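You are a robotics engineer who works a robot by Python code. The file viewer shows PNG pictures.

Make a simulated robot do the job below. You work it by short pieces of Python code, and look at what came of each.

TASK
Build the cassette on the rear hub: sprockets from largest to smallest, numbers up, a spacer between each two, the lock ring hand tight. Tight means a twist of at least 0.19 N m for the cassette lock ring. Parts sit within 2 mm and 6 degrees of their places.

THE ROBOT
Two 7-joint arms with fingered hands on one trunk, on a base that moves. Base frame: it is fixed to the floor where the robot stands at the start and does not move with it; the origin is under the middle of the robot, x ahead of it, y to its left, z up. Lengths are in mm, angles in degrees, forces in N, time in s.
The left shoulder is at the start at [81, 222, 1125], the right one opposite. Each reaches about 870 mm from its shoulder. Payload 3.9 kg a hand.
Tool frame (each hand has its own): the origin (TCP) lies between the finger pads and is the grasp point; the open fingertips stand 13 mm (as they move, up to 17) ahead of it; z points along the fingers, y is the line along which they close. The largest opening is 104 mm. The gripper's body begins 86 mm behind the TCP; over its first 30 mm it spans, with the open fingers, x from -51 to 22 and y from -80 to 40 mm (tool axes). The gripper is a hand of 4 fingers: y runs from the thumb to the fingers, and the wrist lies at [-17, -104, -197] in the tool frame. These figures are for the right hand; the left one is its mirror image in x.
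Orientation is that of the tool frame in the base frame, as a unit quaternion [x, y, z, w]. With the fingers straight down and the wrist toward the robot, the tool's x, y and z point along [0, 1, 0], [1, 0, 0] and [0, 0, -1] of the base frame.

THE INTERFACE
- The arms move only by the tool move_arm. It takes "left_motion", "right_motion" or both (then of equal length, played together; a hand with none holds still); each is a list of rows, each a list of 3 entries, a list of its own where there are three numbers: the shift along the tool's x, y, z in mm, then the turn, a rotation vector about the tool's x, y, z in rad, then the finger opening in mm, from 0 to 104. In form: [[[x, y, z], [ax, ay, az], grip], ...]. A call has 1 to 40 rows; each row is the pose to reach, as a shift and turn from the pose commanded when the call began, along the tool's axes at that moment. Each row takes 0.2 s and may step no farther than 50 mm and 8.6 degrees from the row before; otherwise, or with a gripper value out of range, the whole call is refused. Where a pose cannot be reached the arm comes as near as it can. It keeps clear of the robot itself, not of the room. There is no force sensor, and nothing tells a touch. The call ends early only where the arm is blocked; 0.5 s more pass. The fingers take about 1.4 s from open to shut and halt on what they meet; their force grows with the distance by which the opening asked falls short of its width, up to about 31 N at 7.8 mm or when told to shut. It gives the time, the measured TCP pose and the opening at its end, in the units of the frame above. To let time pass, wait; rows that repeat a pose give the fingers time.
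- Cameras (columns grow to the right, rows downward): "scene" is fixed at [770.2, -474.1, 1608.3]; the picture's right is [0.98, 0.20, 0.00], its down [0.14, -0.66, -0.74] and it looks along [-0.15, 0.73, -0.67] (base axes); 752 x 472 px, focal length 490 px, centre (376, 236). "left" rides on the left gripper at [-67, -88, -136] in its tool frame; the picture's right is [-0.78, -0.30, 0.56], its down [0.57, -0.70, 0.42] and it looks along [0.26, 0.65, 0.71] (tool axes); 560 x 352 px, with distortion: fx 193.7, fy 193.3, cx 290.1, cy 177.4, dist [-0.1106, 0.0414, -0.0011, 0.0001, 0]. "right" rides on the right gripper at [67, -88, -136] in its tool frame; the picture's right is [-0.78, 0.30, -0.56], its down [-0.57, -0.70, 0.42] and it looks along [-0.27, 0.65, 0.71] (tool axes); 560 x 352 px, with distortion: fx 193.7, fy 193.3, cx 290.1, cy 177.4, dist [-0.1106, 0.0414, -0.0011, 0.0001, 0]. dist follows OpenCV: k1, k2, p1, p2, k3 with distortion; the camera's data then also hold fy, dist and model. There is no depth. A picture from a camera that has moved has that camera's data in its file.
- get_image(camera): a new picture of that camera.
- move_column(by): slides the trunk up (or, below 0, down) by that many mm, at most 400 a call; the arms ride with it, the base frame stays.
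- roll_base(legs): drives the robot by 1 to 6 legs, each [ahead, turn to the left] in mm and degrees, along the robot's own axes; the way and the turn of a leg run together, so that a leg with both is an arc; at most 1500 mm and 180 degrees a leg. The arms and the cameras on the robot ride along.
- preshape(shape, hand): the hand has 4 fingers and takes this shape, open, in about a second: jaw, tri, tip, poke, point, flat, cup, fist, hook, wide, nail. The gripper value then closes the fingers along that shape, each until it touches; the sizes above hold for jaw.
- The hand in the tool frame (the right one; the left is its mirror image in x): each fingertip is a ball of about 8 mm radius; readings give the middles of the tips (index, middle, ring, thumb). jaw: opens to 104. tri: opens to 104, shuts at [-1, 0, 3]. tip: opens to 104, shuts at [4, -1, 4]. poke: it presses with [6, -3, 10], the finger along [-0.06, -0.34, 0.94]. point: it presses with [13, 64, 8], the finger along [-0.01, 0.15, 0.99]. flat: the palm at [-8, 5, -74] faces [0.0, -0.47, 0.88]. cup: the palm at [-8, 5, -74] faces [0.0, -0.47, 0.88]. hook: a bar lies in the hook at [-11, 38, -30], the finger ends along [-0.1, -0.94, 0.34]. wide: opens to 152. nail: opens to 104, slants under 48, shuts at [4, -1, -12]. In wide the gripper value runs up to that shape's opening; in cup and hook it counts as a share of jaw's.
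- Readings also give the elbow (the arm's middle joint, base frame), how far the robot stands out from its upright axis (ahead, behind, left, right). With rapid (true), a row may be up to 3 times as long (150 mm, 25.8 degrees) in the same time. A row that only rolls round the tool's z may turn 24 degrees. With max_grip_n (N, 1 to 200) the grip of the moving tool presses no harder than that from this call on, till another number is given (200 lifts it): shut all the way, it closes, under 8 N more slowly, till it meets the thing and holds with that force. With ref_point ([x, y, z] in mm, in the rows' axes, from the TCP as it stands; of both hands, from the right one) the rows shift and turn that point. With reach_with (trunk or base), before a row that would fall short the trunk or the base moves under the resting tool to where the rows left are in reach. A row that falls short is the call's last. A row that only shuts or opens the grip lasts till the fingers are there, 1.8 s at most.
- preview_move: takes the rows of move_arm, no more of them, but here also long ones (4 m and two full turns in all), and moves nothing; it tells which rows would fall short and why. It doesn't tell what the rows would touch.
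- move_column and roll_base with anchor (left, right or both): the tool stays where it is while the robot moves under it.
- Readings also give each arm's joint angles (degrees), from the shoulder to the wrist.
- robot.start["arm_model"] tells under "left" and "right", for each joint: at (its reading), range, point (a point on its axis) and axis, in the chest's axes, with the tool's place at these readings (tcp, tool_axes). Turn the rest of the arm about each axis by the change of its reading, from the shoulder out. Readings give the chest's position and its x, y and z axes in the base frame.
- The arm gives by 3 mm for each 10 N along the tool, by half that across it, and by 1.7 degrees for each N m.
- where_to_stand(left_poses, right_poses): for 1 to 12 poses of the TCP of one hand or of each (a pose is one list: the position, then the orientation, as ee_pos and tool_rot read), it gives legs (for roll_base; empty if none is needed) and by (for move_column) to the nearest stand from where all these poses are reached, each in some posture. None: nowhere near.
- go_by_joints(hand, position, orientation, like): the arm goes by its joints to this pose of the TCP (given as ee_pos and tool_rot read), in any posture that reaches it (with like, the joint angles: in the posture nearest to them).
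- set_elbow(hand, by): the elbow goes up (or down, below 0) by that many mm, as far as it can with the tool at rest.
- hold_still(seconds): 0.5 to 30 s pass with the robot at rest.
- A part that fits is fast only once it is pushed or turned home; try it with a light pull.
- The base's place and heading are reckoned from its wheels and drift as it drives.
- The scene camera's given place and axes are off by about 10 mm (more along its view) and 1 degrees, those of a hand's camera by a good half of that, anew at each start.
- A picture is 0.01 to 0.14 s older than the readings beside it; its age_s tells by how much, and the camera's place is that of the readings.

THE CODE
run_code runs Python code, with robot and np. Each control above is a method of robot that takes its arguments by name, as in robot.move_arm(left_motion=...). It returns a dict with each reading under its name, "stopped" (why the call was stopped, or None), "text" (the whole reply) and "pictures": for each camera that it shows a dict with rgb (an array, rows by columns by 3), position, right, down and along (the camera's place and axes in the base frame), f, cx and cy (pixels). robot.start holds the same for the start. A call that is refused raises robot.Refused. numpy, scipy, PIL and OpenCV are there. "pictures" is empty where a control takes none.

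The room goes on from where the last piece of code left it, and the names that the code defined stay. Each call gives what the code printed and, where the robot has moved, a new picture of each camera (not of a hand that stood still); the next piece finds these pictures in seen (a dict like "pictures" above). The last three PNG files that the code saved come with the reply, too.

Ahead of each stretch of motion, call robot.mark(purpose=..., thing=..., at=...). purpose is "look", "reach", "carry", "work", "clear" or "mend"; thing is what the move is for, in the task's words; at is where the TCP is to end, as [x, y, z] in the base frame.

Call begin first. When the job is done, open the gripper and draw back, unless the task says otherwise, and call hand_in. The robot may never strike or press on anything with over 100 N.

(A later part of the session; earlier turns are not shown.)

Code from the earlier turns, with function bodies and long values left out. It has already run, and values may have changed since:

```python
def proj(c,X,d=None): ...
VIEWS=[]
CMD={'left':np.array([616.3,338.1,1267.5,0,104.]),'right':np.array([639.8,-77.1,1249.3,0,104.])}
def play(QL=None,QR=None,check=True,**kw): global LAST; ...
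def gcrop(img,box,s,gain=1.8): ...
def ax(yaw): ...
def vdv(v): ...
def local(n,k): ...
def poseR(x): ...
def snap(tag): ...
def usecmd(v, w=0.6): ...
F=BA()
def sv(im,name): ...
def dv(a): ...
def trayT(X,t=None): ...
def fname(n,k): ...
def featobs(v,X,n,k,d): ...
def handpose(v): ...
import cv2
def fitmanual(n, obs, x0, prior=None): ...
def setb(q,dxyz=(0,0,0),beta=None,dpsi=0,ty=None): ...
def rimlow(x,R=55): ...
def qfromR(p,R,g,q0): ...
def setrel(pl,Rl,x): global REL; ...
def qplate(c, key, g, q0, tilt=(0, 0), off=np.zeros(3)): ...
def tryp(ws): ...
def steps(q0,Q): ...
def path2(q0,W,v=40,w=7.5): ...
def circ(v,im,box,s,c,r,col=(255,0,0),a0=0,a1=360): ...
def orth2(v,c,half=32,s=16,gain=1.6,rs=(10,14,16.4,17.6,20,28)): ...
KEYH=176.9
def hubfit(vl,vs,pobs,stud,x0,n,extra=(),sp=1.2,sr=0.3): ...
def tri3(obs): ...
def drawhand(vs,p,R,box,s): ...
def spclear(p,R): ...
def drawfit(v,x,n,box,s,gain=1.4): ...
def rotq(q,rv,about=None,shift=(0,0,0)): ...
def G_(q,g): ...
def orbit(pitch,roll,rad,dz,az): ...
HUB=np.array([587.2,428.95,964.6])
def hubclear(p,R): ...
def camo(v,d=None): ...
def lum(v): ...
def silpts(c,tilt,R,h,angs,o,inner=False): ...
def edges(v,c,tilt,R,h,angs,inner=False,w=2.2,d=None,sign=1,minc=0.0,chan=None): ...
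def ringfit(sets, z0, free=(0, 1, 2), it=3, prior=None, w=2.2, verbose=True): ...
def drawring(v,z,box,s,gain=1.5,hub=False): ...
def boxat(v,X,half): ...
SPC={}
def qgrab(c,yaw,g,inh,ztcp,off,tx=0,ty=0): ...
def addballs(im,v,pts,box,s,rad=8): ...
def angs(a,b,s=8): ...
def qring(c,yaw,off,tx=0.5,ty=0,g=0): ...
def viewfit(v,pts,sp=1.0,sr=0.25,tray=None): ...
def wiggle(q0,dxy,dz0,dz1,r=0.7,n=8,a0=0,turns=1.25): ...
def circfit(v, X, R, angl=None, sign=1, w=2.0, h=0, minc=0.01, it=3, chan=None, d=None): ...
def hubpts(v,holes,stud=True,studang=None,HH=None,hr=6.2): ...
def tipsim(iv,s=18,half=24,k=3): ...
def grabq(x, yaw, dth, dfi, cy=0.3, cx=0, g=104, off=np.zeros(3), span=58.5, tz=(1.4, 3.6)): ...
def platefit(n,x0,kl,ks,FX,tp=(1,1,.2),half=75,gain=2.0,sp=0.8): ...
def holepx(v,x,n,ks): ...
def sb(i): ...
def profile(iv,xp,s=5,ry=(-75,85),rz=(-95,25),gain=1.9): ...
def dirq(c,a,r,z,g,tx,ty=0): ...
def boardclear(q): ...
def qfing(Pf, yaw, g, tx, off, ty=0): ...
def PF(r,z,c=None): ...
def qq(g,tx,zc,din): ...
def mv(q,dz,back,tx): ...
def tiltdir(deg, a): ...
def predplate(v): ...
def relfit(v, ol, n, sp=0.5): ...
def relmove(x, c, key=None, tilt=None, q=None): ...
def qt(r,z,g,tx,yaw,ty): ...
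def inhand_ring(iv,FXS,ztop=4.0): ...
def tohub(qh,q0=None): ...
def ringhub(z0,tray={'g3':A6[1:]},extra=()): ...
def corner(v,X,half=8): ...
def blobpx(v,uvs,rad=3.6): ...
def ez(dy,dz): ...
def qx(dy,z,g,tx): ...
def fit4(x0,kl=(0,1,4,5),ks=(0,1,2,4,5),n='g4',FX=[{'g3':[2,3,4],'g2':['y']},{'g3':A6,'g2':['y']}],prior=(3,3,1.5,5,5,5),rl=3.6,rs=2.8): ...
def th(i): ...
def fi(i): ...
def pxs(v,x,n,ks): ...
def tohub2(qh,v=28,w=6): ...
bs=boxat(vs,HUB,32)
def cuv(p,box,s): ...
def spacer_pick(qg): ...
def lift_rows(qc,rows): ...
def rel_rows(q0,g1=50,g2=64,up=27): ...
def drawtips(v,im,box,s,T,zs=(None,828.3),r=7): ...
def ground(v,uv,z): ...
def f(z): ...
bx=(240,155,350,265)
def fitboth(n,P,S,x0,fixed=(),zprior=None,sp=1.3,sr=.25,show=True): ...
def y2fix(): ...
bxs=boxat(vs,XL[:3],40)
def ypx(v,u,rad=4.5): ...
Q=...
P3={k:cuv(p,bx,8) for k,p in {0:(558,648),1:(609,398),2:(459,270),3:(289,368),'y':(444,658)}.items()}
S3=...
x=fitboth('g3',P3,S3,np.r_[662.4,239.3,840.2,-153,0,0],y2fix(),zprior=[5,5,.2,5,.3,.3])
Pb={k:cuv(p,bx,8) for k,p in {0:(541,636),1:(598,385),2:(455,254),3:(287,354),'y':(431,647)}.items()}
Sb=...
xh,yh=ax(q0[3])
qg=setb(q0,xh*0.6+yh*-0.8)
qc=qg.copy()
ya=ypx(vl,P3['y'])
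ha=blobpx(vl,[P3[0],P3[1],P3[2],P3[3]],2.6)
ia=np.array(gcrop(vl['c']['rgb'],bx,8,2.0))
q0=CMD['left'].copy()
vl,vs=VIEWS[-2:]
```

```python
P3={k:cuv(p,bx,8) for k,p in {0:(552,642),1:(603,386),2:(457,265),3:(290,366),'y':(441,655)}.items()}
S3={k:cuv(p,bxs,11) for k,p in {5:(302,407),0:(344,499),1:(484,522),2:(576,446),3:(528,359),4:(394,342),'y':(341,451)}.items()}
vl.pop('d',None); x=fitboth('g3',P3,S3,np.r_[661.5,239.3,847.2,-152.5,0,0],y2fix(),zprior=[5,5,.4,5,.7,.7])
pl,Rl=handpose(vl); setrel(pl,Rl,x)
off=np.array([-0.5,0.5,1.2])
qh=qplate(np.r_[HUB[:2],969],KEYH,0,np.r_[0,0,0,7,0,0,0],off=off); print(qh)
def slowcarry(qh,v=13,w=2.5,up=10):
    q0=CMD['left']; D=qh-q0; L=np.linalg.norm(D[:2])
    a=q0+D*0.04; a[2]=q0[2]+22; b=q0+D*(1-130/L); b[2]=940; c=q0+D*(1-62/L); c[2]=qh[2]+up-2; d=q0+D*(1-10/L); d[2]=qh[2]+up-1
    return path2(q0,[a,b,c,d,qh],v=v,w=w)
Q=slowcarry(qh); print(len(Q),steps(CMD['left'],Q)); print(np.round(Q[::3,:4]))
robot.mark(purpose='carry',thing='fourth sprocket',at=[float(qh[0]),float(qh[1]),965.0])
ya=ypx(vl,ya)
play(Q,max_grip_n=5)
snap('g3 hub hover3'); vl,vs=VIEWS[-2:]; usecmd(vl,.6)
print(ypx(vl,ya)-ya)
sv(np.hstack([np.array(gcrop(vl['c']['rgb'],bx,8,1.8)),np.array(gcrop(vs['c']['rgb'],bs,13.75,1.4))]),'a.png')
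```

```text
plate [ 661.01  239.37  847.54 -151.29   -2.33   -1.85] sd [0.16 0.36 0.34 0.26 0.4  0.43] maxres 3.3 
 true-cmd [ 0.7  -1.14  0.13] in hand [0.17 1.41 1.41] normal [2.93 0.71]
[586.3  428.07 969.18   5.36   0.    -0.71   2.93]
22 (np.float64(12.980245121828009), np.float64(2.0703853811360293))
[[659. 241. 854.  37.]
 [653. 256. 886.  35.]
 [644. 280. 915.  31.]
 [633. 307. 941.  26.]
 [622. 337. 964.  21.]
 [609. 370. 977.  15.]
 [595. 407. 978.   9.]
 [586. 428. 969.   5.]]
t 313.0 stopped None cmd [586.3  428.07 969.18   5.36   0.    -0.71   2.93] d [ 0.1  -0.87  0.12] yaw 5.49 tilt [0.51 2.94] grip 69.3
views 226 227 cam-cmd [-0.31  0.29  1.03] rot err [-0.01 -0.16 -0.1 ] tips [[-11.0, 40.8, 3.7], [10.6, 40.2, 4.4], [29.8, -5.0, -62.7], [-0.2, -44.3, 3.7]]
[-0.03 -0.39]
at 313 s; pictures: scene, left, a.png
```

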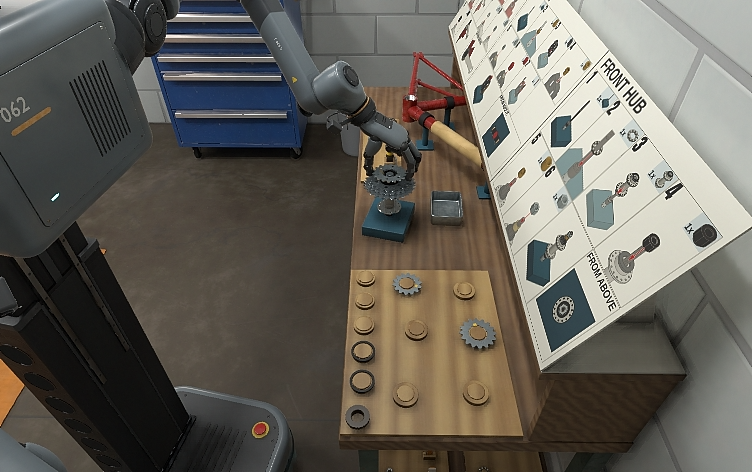

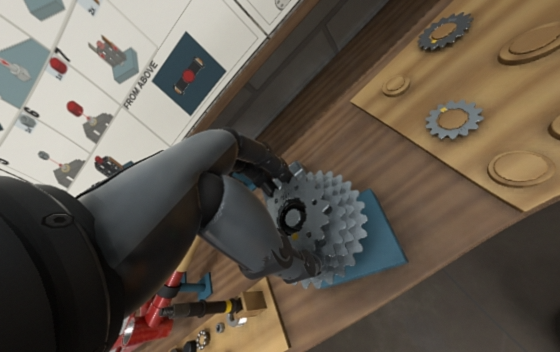

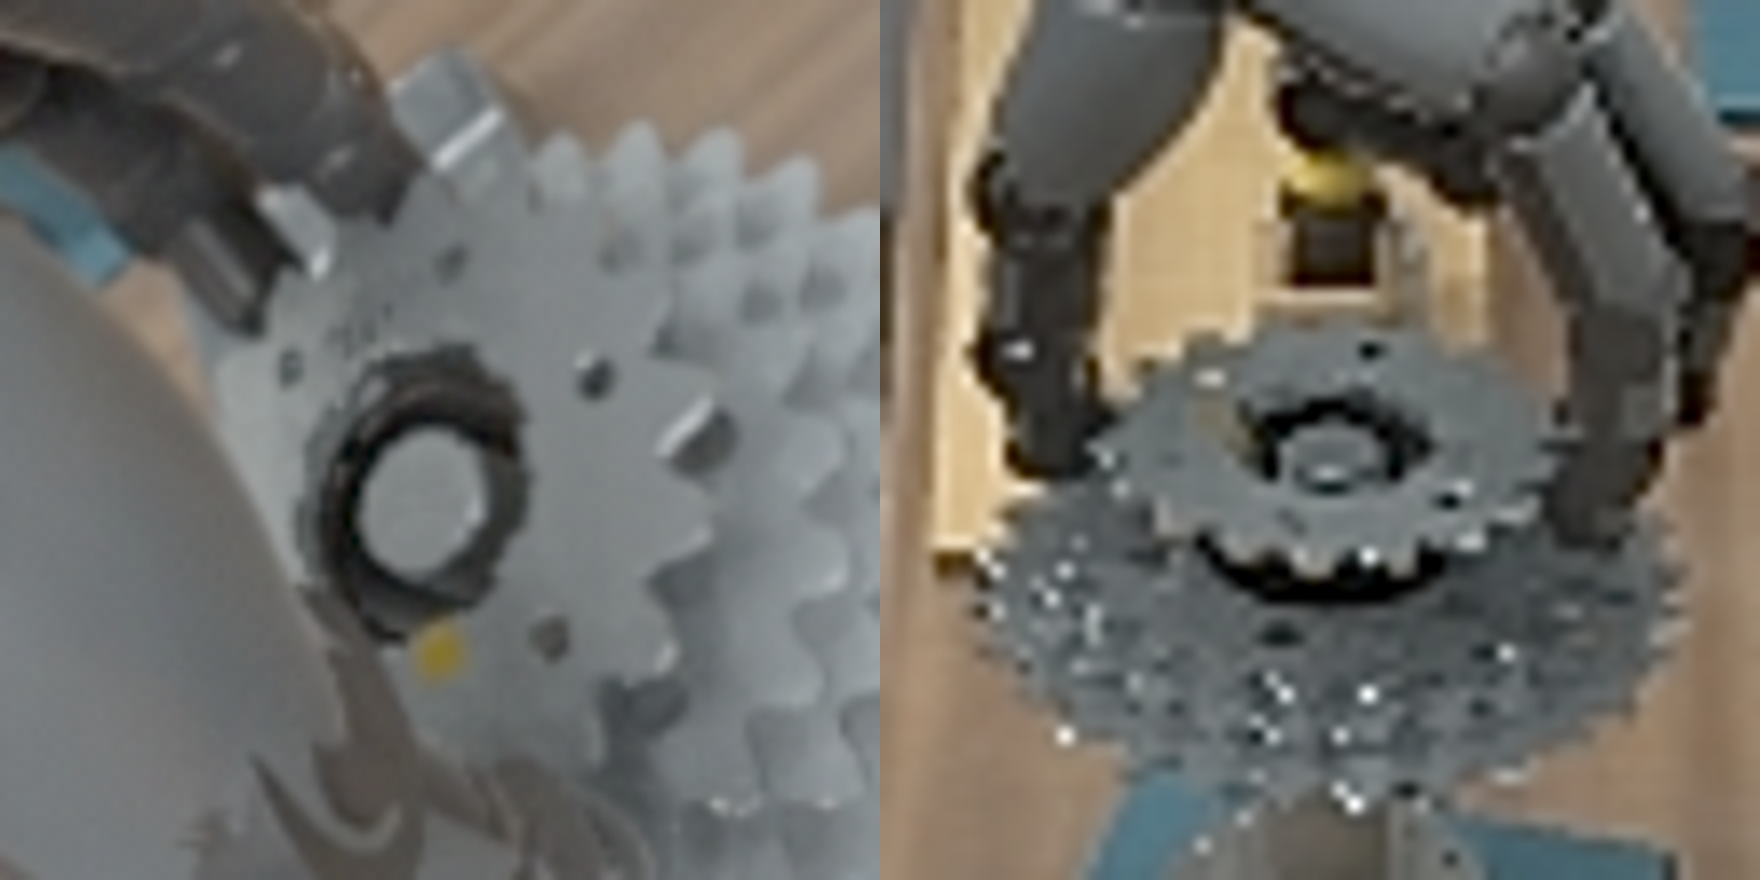

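```python
P3={k:cuv(p,bx,8) for k,p in {0:(550,638),1:(596,377),2:(451,259),3:(290,368),'y':(441,652)}.items()}
S3={k:cuv((p[0]-880,p[1]),bs,13.75) for k,p in {4:(1212,376),3:(1371,350),1:(1452,501),0:(1293,519)}.items()}
xp=predplate(vl); print(xp)
for k in list(range(6))+['y']: print(k,(proj(vs['c'],xp[:3]+poseR(xp)@local('g3',k),vdv(vs))[0]+.5-bs[:2])*13.75+[880,0])
```

```text
[586.94 428.15 967.67 177.    -0.16  -0.03]
0 [1170.42  467.51]
1 [1287.84  536.4 ]
2 [1448.19  511.8 ]
3 [1486.62  419.79]
4 [1369.21  353.85]
5 [1213.29  377.01]
y [1213.72  425.29]
at 313 s; pictures: none, as the robot has not moved
```

```python
S3={k:cuv((p[0]-880,p[1]),bs,13.75) for k,p in {5:(1212,376),4:(1371,350),2:(1452,503),1:(1293,521)}.items()}
vl.pop('d',None); viewfit(vl,[(HUB,cuv((422,502),bx,8),.15)],sp=1.6,sr=.3)
uv,zc,n=circfit(vl,HUB,8.5,sign=-1,w=1.6); print(uv,zc,n,cuv((422,502),bx,8))
def yfix(names=('g2','g1')): return [(trayT(F[fname(m,'y')]),featobs(vl,trayT(F[fname(m,'y')]),m,'y',vl.get('d',vdv(vl)))[0],.5) for m in names]
fx=[(HUB,uv,.15)]+yfix()
vl.pop('d',None); x=fitboth('g3',P3,S3,xp,fx,zprior=[5,5,5,5,6,6])
print('offset',x[:3]-HUB)
vl.pop('d',None); x_=fitboth('g3',P3,{},xp,fx,zprior=[5,5,5,5,6,6])
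vl.pop('d',None); x=fitboth('g3',P3,S3,xp,fx,zprior=[5,5,5,5,6,6],show=False)
sv(np.hstack([drawfit(vl,x,'g3',bx,8,1.8),drawfit(vs,x,'g3',bs,13.75,1.4)]),'a.png')
```

```text
view err [-0.47 -0.37  0.09  0.04 -0.05  0.01] res [-0. -0.]
[292.14 217.12] [587.37 429.02   8.19] 24 [292.25 217.25]
plate [587.17 427.83 969.21 177.45  -3.24  -0.  ] sd [0.17 0.25 0.29 0.27 0.5  0.5 ] maxres 1.6 
 true-cmd [-0.11  0.09  0.09] in hand [-0.42  0.94  0.06] normal [5.91 1.  ]
offset [-0.03 -1.12  4.61]
plate [586.26 426.99 970.45 177.44  -4.07   0.11] sd [0.65 0.62 1.07 0.35 0.73 0.64] maxres 0.7 
 true-cmd [-0.48 -0.25  0.59] in hand [-0.84  0.36 -0.72] normal [6.8 1.2]
at 313 s; pictures: a.png
```

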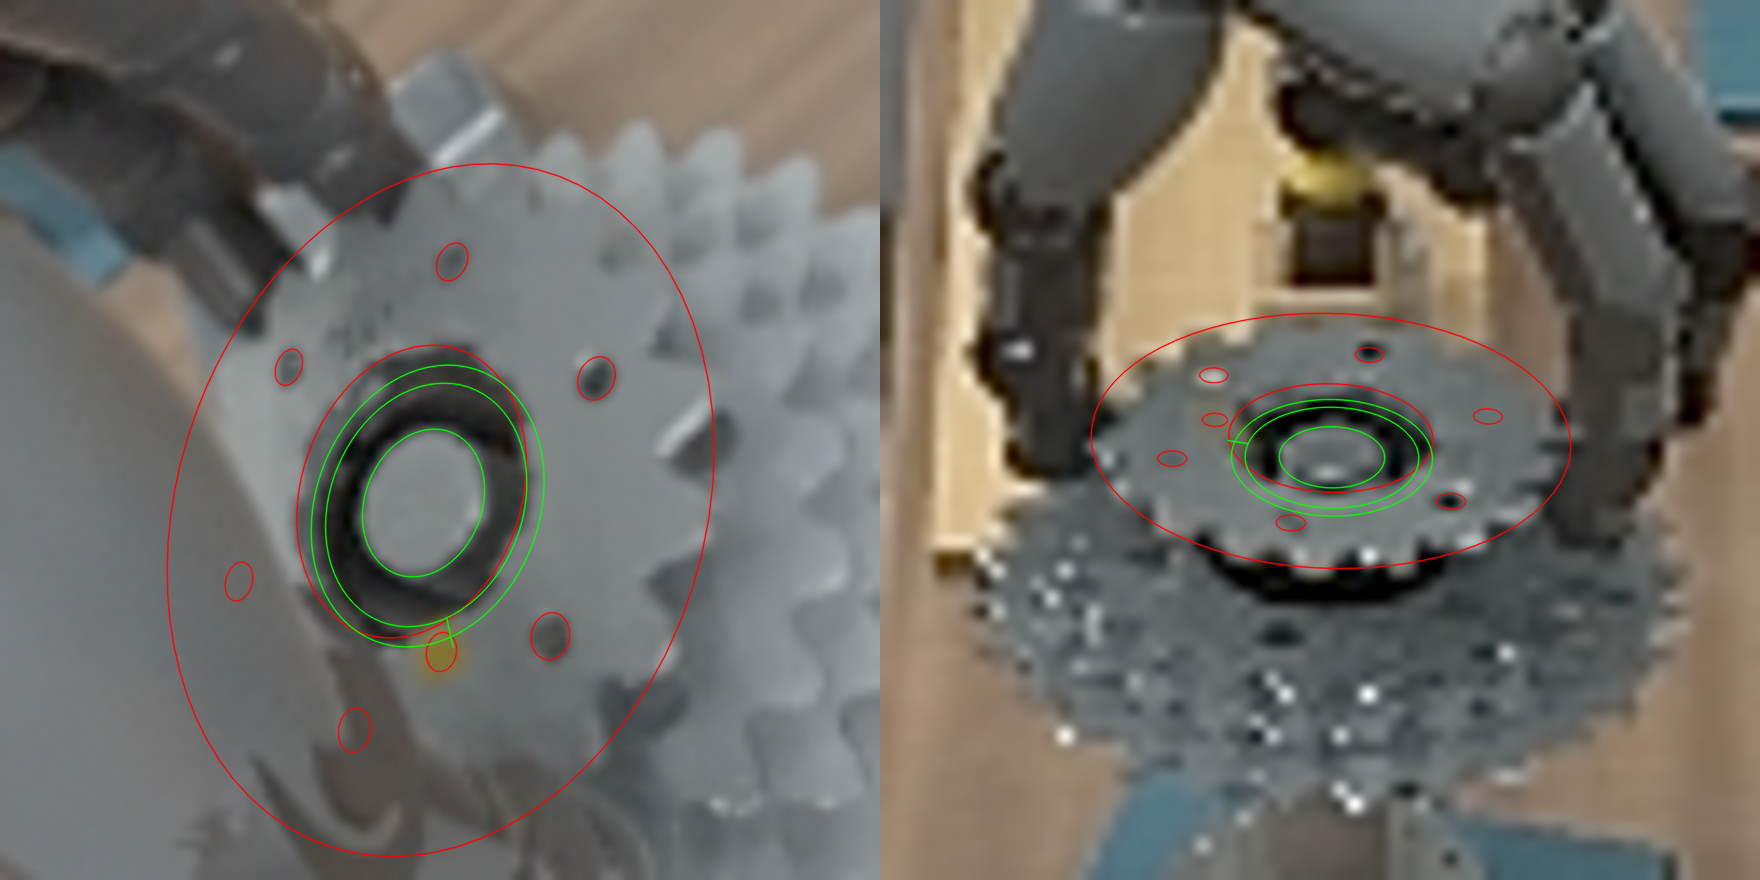

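```python
off=np.array([-0.1,0.1,0.1])
q1=relmove(x,np.r_[586.85,428.85,x[2]],KEYH,(-0.3,0)); print(q1,q1-CMD['left'])
Q=wiggle(q1,(0,0),-2.8,-5.1,r=.5,n=6,turns=1.1)
play(Q,max_grip_n=5)
snap('g3 on'); vl,vs=VIEWS[-2:]; usecmd(vl,.6)
print(ypx(vl,ya)-ya)
sv(np.hstack([np.array(gcrop(vl['c']['rgb'],bx,8,1.8)),np.array(gcrop(vs['c']['rgb'],bs,13.75,1.4))]),'a.png')
```

```text
[585.99 429.09 969.2    4.8    0.    -0.98   5.86] [-0.31  1.02  0.02 -0.56  0.   -0.28  2.92]
t 314.6 stopped None cmd [585.99 429.09 964.1    4.8    0.    -0.98   5.86] d [ 0.51 -0.99  1.2 ] yaw 4.74 tilt [0.48 5.93] grip 68.0
views 228 229 cam-cmd [-0.13  0.45  1.31] rot err [0.02 0.07 0.16] tips [[-10.0, 41.2, 4.3], [10.6, 40.2, 4.4], [29.8, -5.0, -62.7], [1.4, -44.6, 2.1]]
[-1.12 -1.61]
at 315 s; pictures: scene, left, a.png
```

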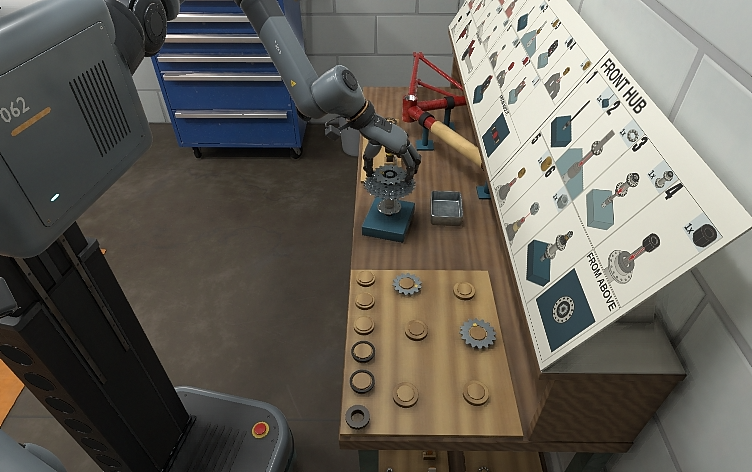

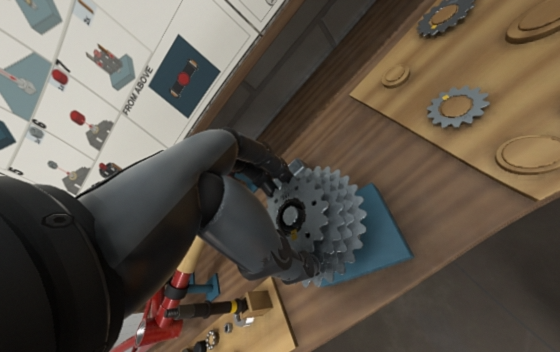

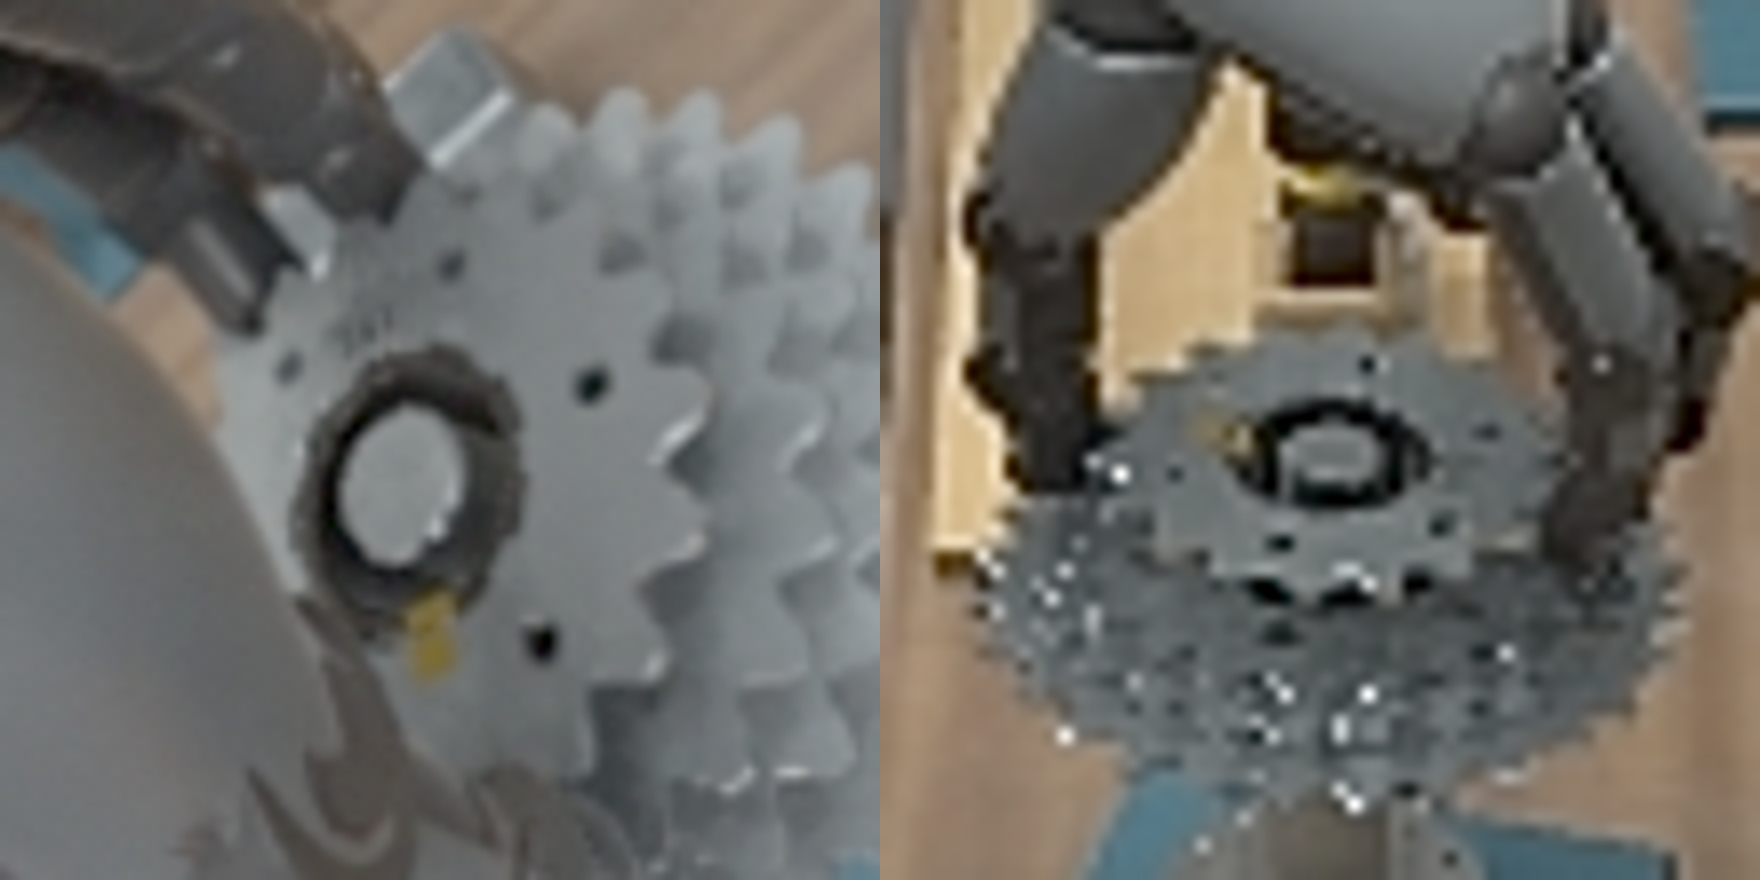

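```python
P3={k:cuv(p,bx,8) for k,p in {0:(541,644),1:(592,386),2:(452,264),3:(290,369),'y':(432,656)}.items()}
S3={k:cuv((p[0]-880,p[1]),bs,13.75) for k,p in {4:(1368,365),3:(1488,432),2:(1443,526),1:(1282,543),0:(1176,473)}.items()}
vl.pop('d',None); viewfit(vl,[(HUB,cuv((402,485),bx,8),.15)],sp=1.6,sr=.3)
uv,zc,n=circfit(vl,HUB,8.5,sign=-1,w=1.6); print(uv,zc,n,cuv((402,485),bx,8))
fx=[(HUB,uv,.15)]+yfix()
vl.pop('d',None); x=fitboth('g3',P3,S3,np.r_[HUB,177,0,0],fx,zprior=[5,5,5,5,6,6])
print('offset',x[:3]-HUB)
b2=boxat(vl,HUB,25)
sv(np.hstack([np.array(gcrop(vl['c']['rgb'],b2,17,2.2)),drawfit(vl,x,'g3',b2,17,2.2)]),'a.png')
```

```text
view err [-0.41 -0.3   0.06  0.03 -0.04  0.01] res [-0. -0.]
[289.6  215.08] [587.32 429.08   8.46] 24 [289.75 215.12]
plate [586.52 429.15 964.83 175.58  -0.36   0.82] sd [0.16 0.25 0.27 0.29 0.51 0.49] maxres 2.8 
 true-cmd [-0.34 -0.29  0.82] in hand [0.27 0.89 0.13] normal [6.15 1.69]
offset [-0.68  0.2   0.23]
at 315 s; pictures: a.png
```

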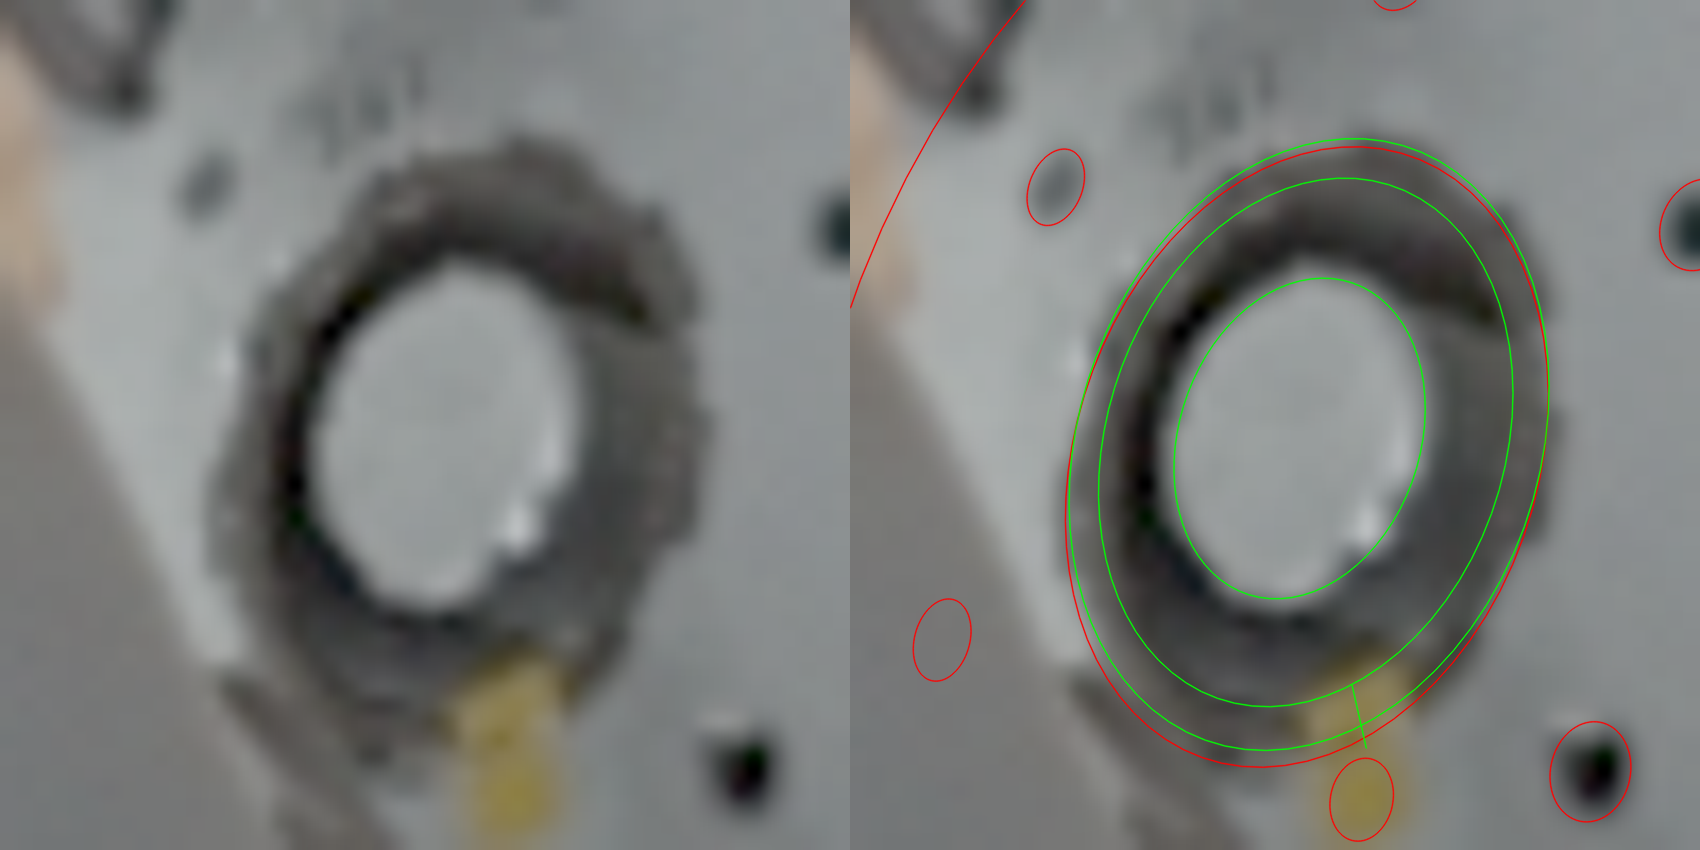

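```python
q0=CMD['left'].copy()
def tw(q,dpsi,dz=0,dtx=0,dxy=(0,0),g=None):
    q=setb(q,(dxy[0],dxy[1],dz),dpsi=dpsi); q[5]+=dtx
    if g is not None: q[4]=g
    return q
Q=np.array([tw(q0,.7,0,.8),tw(q0,1.6,-.2,1.0),tw(q0,2.4,-.4,1.0),tw(q0,1.5,-.6,1.0),tw(q0,1.0,-.6,1.0)])
play(Q,max_grip_n=5)
snap('g3 on2'); vl,vs=VIEWS[-2:]; usecmd(vl,.6)
b2=boxat(vl,HUB,25)
sv(np.hstack([np.array(gcrop(vl['c']['rgb'],bx,8,1.8)),np.array(gcrop(vs['c']['rgb'],bs,13.75,1.4))]),'a.png')
```

```text
t 315.8 stopped None cmd [585.99 429.09 963.5    5.8    0.     0.02   5.86] d [ 1.51  0.61 -0.8 ] yaw 5.92 tilt [-0.62  5.8 ] grip 69.9
views 230 231 cam-cmd [-1.68 -0.61  1.03] rot err [ 0.13 -0.1  -0.29] tips [[-10.8, 40.6, 3.7], [10.6, 40.2, 4.4], [29.8, -5.0, -62.7], [-0.4, -44.9, 3.4]]
at 316 s; pictures: scene, a.png
```

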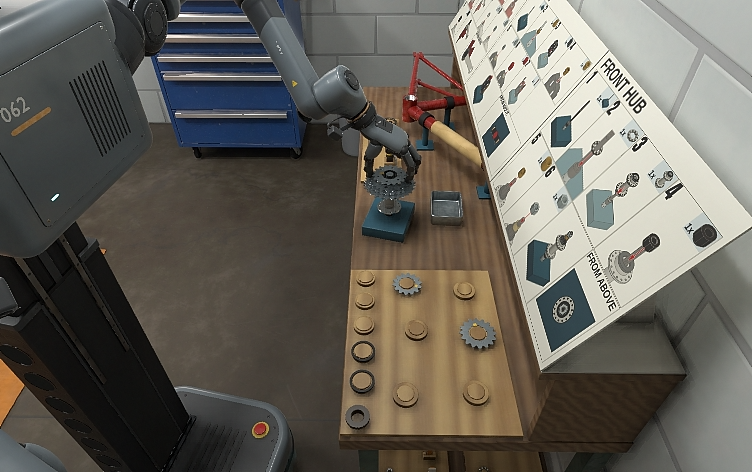

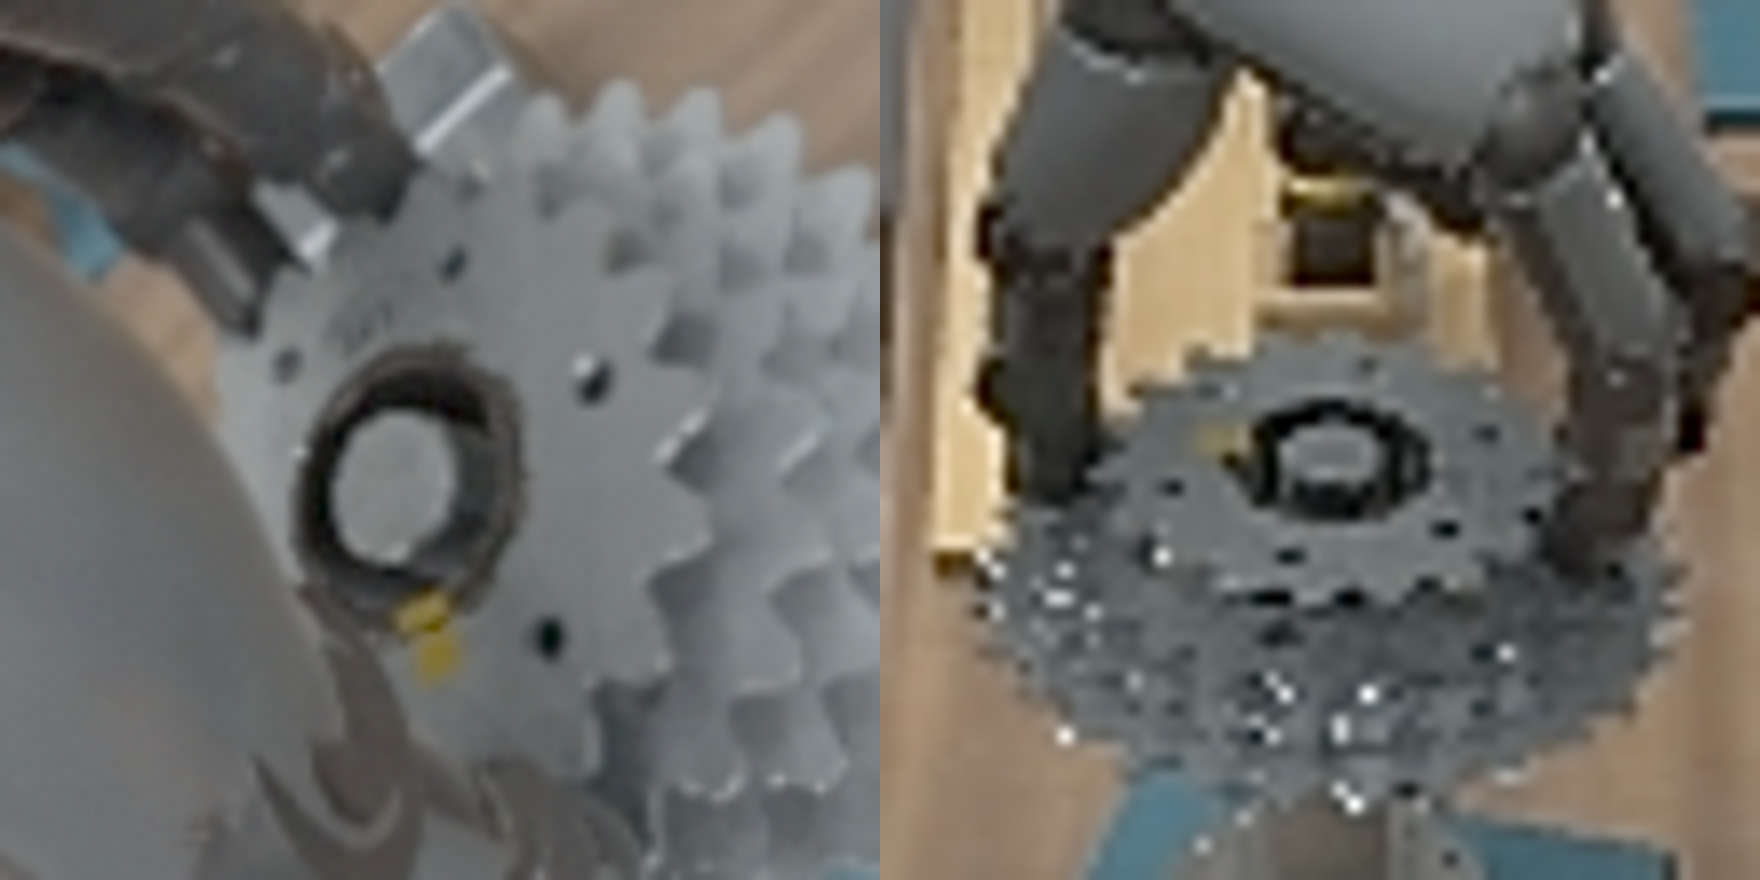

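```python
q0=CMD['left'].copy()
Q=np.array([tw(q0,0,.3,g=78),tw(q0,0,1.5,g=84),tw(q0,-1,12,g=84),tw(q0,-3,27,g=80,dxy=(1,-2))]); Q[2,6]=4; Q[3,6]=2
robot.mark(purpose='clear',thing='fourth sprocket',at=[float(v) for v in Q[-1][:3]])
play(Q,max_grip_n=5)
snap('g3 released'); vl,vs=VIEWS[-2:]; usecmd(vl,.6)
bx2=boxat(vl,HUB,55)
sv(np.hstack([np.array(gcrop(vl['c']['rgb'],bx2,8,1.8)),np.array(gcrop(vs['c']['rgb'],bs,13.75,1.4))]),'a.png')
```

```text
t 317.7 stopped None cmd [586.99 427.09 990.5    2.8   80.     0.02   2.  ] d [ 0.91 -0.39  0.1 ] yaw 2.75 tilt [-0.05  1.94] grip 81.8
views 232 233 cam-cmd [-1.31 -0.78  2.02] rot err [-0.07 -0.06  0.11] tips [[-11.0, 45.6, 4.9], [10.5, 46.1, 4.1], [29.7, -7.6, -55.6], [-0.5, -46.6, 3.9]]
at 318 s; pictures: scene, left, a.png
```

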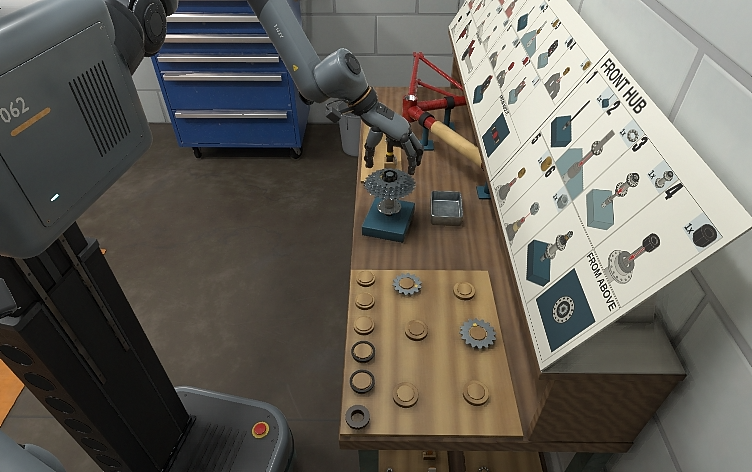

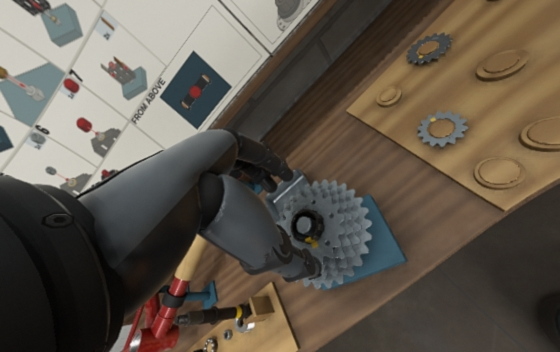

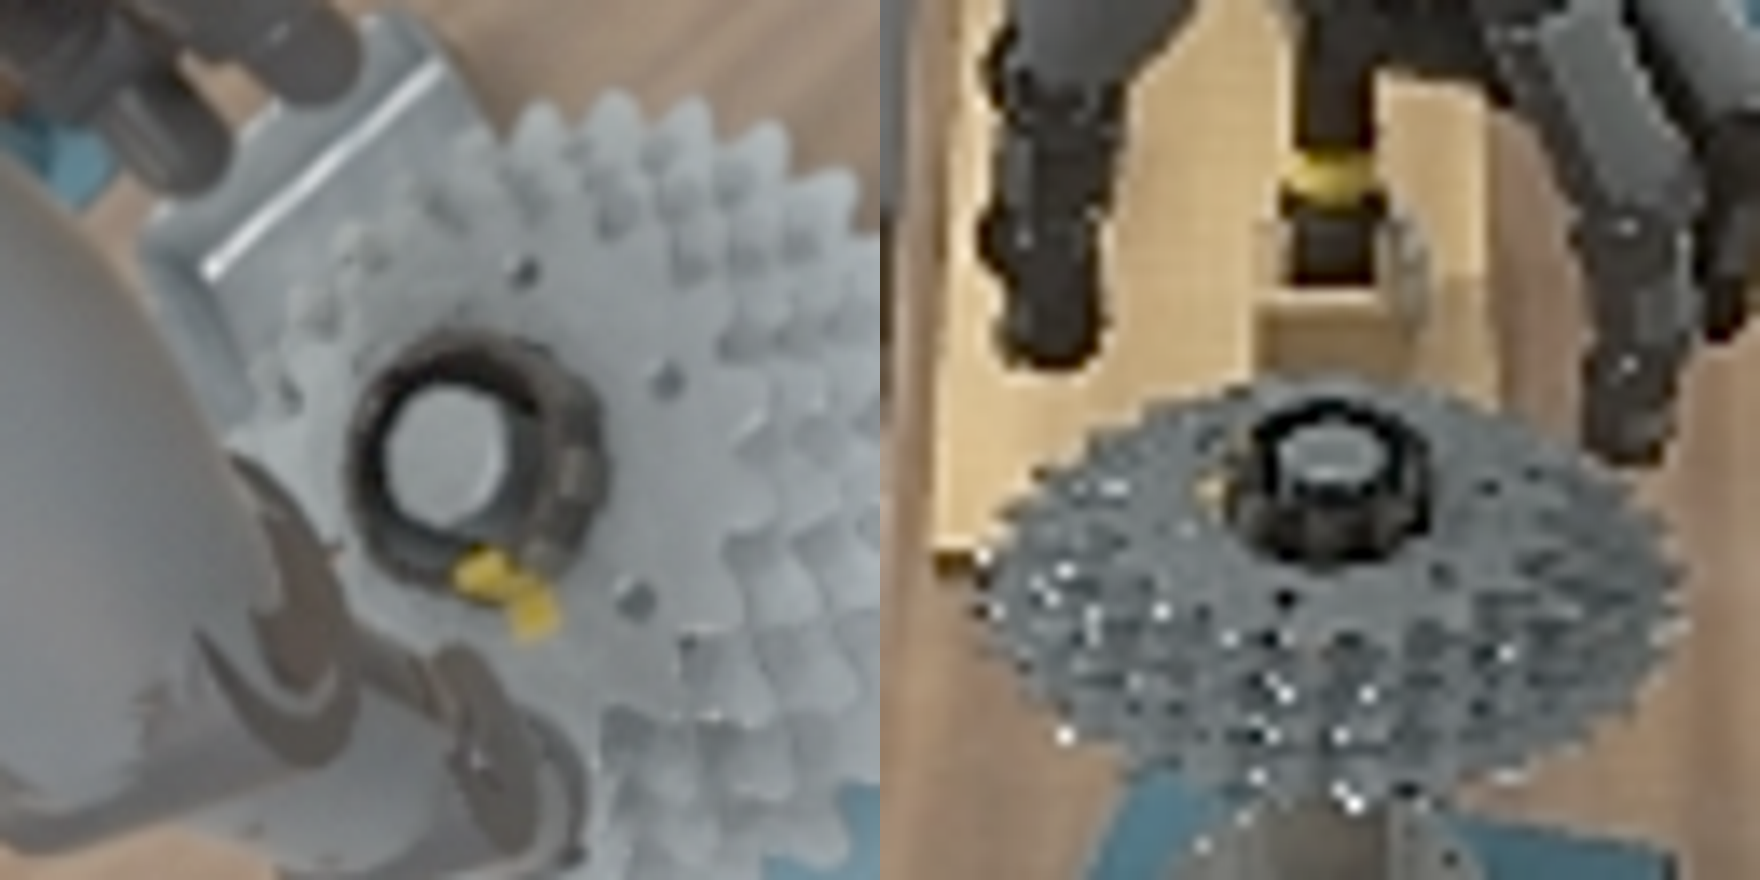

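```python
P3={k:cuv(p,bx2,8) for k,p in {0:(637,602),1:(669,381),2:(524,272),'y':(536,617)}.items()}
S3={k:cuv((p[0]-880,p[1]),bs,13.75) for k,p in {3:(1490,487),2:(1441,573),1:(1286,600),'y':(1212,492)}.items()}
vl.pop('d',None); viewfit(vl,[(HUB,cuv((446,457),bx2,8),.15)],sp=1.6,sr=.3)
uv,zc,n=circfit(vl,HUB,8.5,sign=-1,w=1.6); print(uv,zc,n,cuv((446,457),bx2,8))
fx=[(HUB,uv,.15)]+yfix()
vl.pop('d',None); x=fitboth('g3',P3,S3,np.r_[HUB[:2],955,177,0,0],fx,zprior=[.5,.5,5,5,2,2])
X3H=x.copy()
b2=boxat(vl,HUB+[0,0,-4],25)
def circ(v,im,box,s,c,r,col=(255,0,0)):
    uv=proj(v['c'],np.array([np.array(c)+r*dv(a) for a in range(0,361,5)]),v.get('d',vdv(v)))
    cv2.polylines(im,[(((uv+0.5-box[:2])*s)*16).astype(np.int32)],False,col,1,cv2.LINE_AA,4); return im
im=np.array(gcrop(vl['c']['rgb'],b2,17,2.2))
for r_,z_,col in ((8.5,964.6,(0,255,0)),(14,963.5,(0,255,255)),(17.4,963.5,(0,255,255)),(17.4,x[2],(255,0,0))): circ(vl,im,b2,17,np.r_[HUB[:2],z_],r_,col)
sv(np.hstack([np.array(gcrop(vl['c']['rgb'],b2,17,2.2)),im]),'a.png')
```

```text
view err [ 0.07 -1.03  0.24  0.12  0.01 -0.01] res [ 0.  -0.1]
[303.17 224.4 ] [587.45 428.96   8.43] 24 [303.25 224.62]
plate [586.99 428.47 954.51 175.83  -1.14  -1.19] sd [0.17 0.23 0.32 0.43 0.8  0.71] maxres 1.6 
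 true-cmd [ 0.34 -1.01  0.08] in hand [ 1.18 -0.23 36.13] normal [ 3.13 -1.15]
at 318 s; pictures: a.png
```

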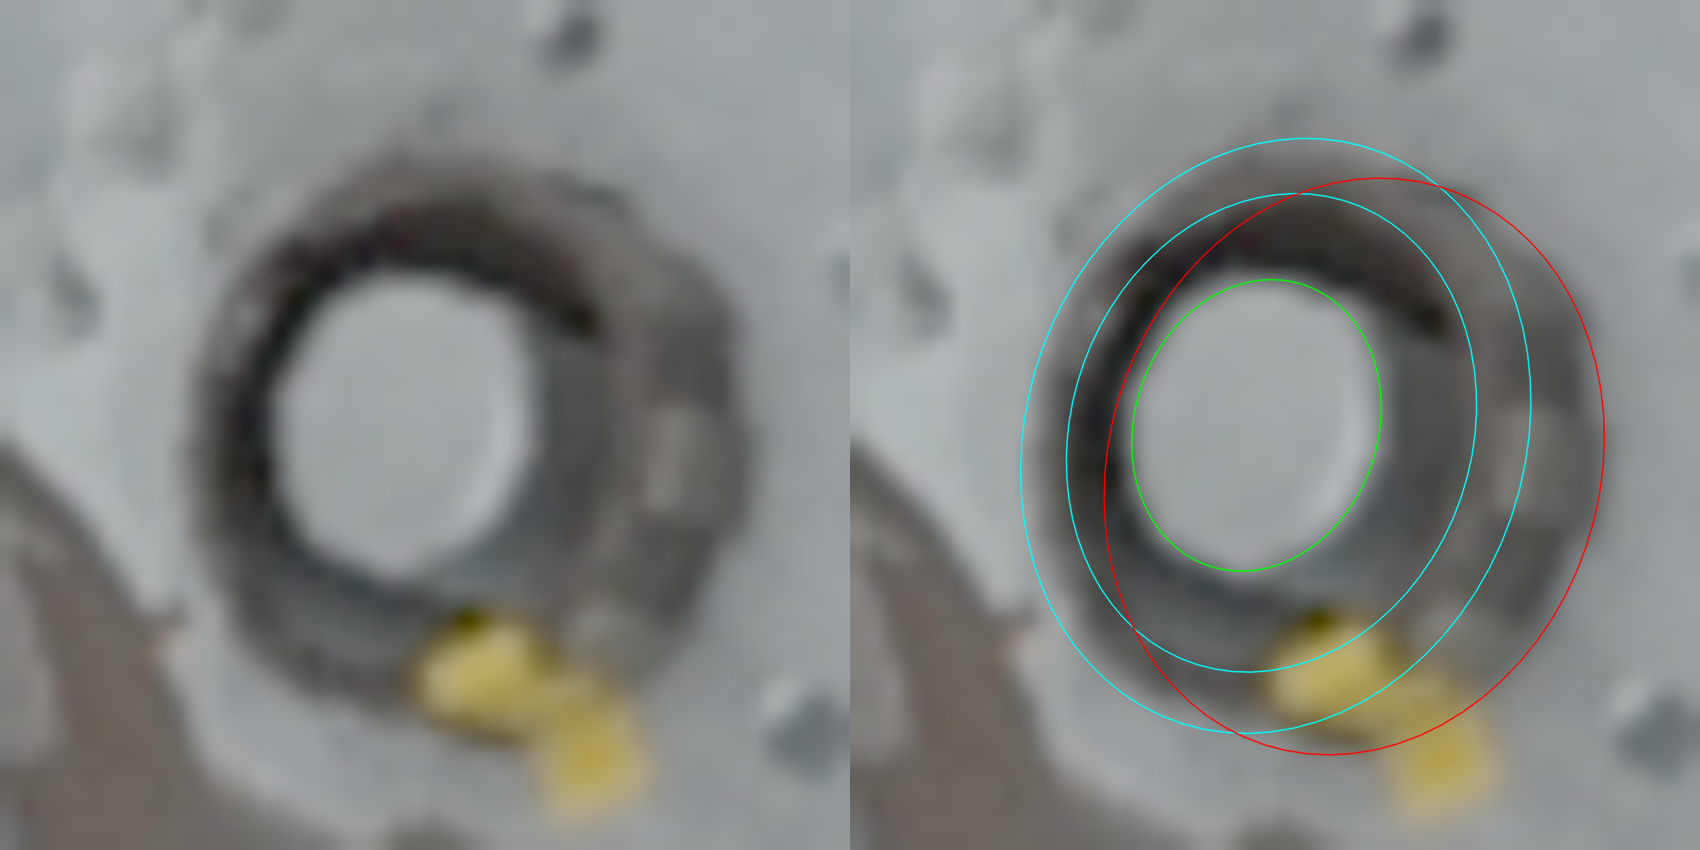

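```python
qg=np.array([617.2,48.6,842.2,-15,58,0.3,0]); qh=setb(qg,(0,0,13))
q0=CMD['left']; D=qh-q0
a=q0+D*0.22; a[2]=985; b=q0+D*0.6; b[2]=932; c=q0+D*0.965; c[2]=qh[2]+20
Q=path2(q0,[a,b,c,qh]); print(len(Q),min(boardclear(q) for q in Q))
robot.mark(purpose='reach',thing='fourth spacer',at=[float(v) for v in qg[:3]])
play(Q)
snap('sp4 hover'); vl,vs=VIEWS[-2:]; usecmd(vl,.6)
S=SPC[4].copy(); S[0]-=.5
zs_=ringfit([(vs,angs(180,360),False),(vs,angs(0,360),True)],S,free=(0,1))
zl_=ringfit([(vl,angs(-140,100),False),(vl,angs(-10,110),True)],S,free=(0,1),w=3)
pl,Rl=handpose(vl); print('in hand',Rl.T@(zl_[:3]-pl))
v=VIEWS[182]; d_=v.pop('d'); z_=ringfit([(v,angs(-140,100),False),(v,angs(-10,110),True)],SPC[3],free=(0,1),w=3); p_,R_=handpose(v); v['d']=d_; print('sp3 in hand',R_.T@(z_[:3]-p_))
sv(np.hstack([drawring(vl,zl_,boxat(vl,zl_[:3],40),10),drawring(vs,zs_,boxat(vs,zs_[:3],25),16)]),'a.png')
```

```text
13 128
t 320.7 stopped None cmd [617.2  48.6 855.2 -15.   58.    0.3   0. ] d [-0.5 -0.8 -0.3] yaw -14.95 tilt [-0.48  0.06] grip 58.8
views 234 235 cam-cmd [-0.96  0.24  0.43] rot err [ 0.1  -0.05  0.07] tips [[-9.9, 37.1, 3.9], [10.9, 37.7, 4.4], [30.1, -7.6, -55.0], [0.3, -37.8, 3.5]]
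ring [615.48  50.93 838.7    0.     0.    21.95   3.    17.7 ] sd [0.13 0.16] n [20, 36] rms px 0.54
ring [615.08  50.62 838.7    0.     0.    21.95   3.    17.7 ] sd [0.08 0.09] n [26, 15] rms px 0.3
in hand [ 1.96 -1.56 16.18]
ring [603.39 109.52 838.16   0.     0.    22.12   3.    17.7 ] sd [0.09 0.09] n [26, 15] rms px 0.3
sp3 in hand [ 0.27 -0.33 15.92]
at 321 s; pictures: scene, left, a.png
```

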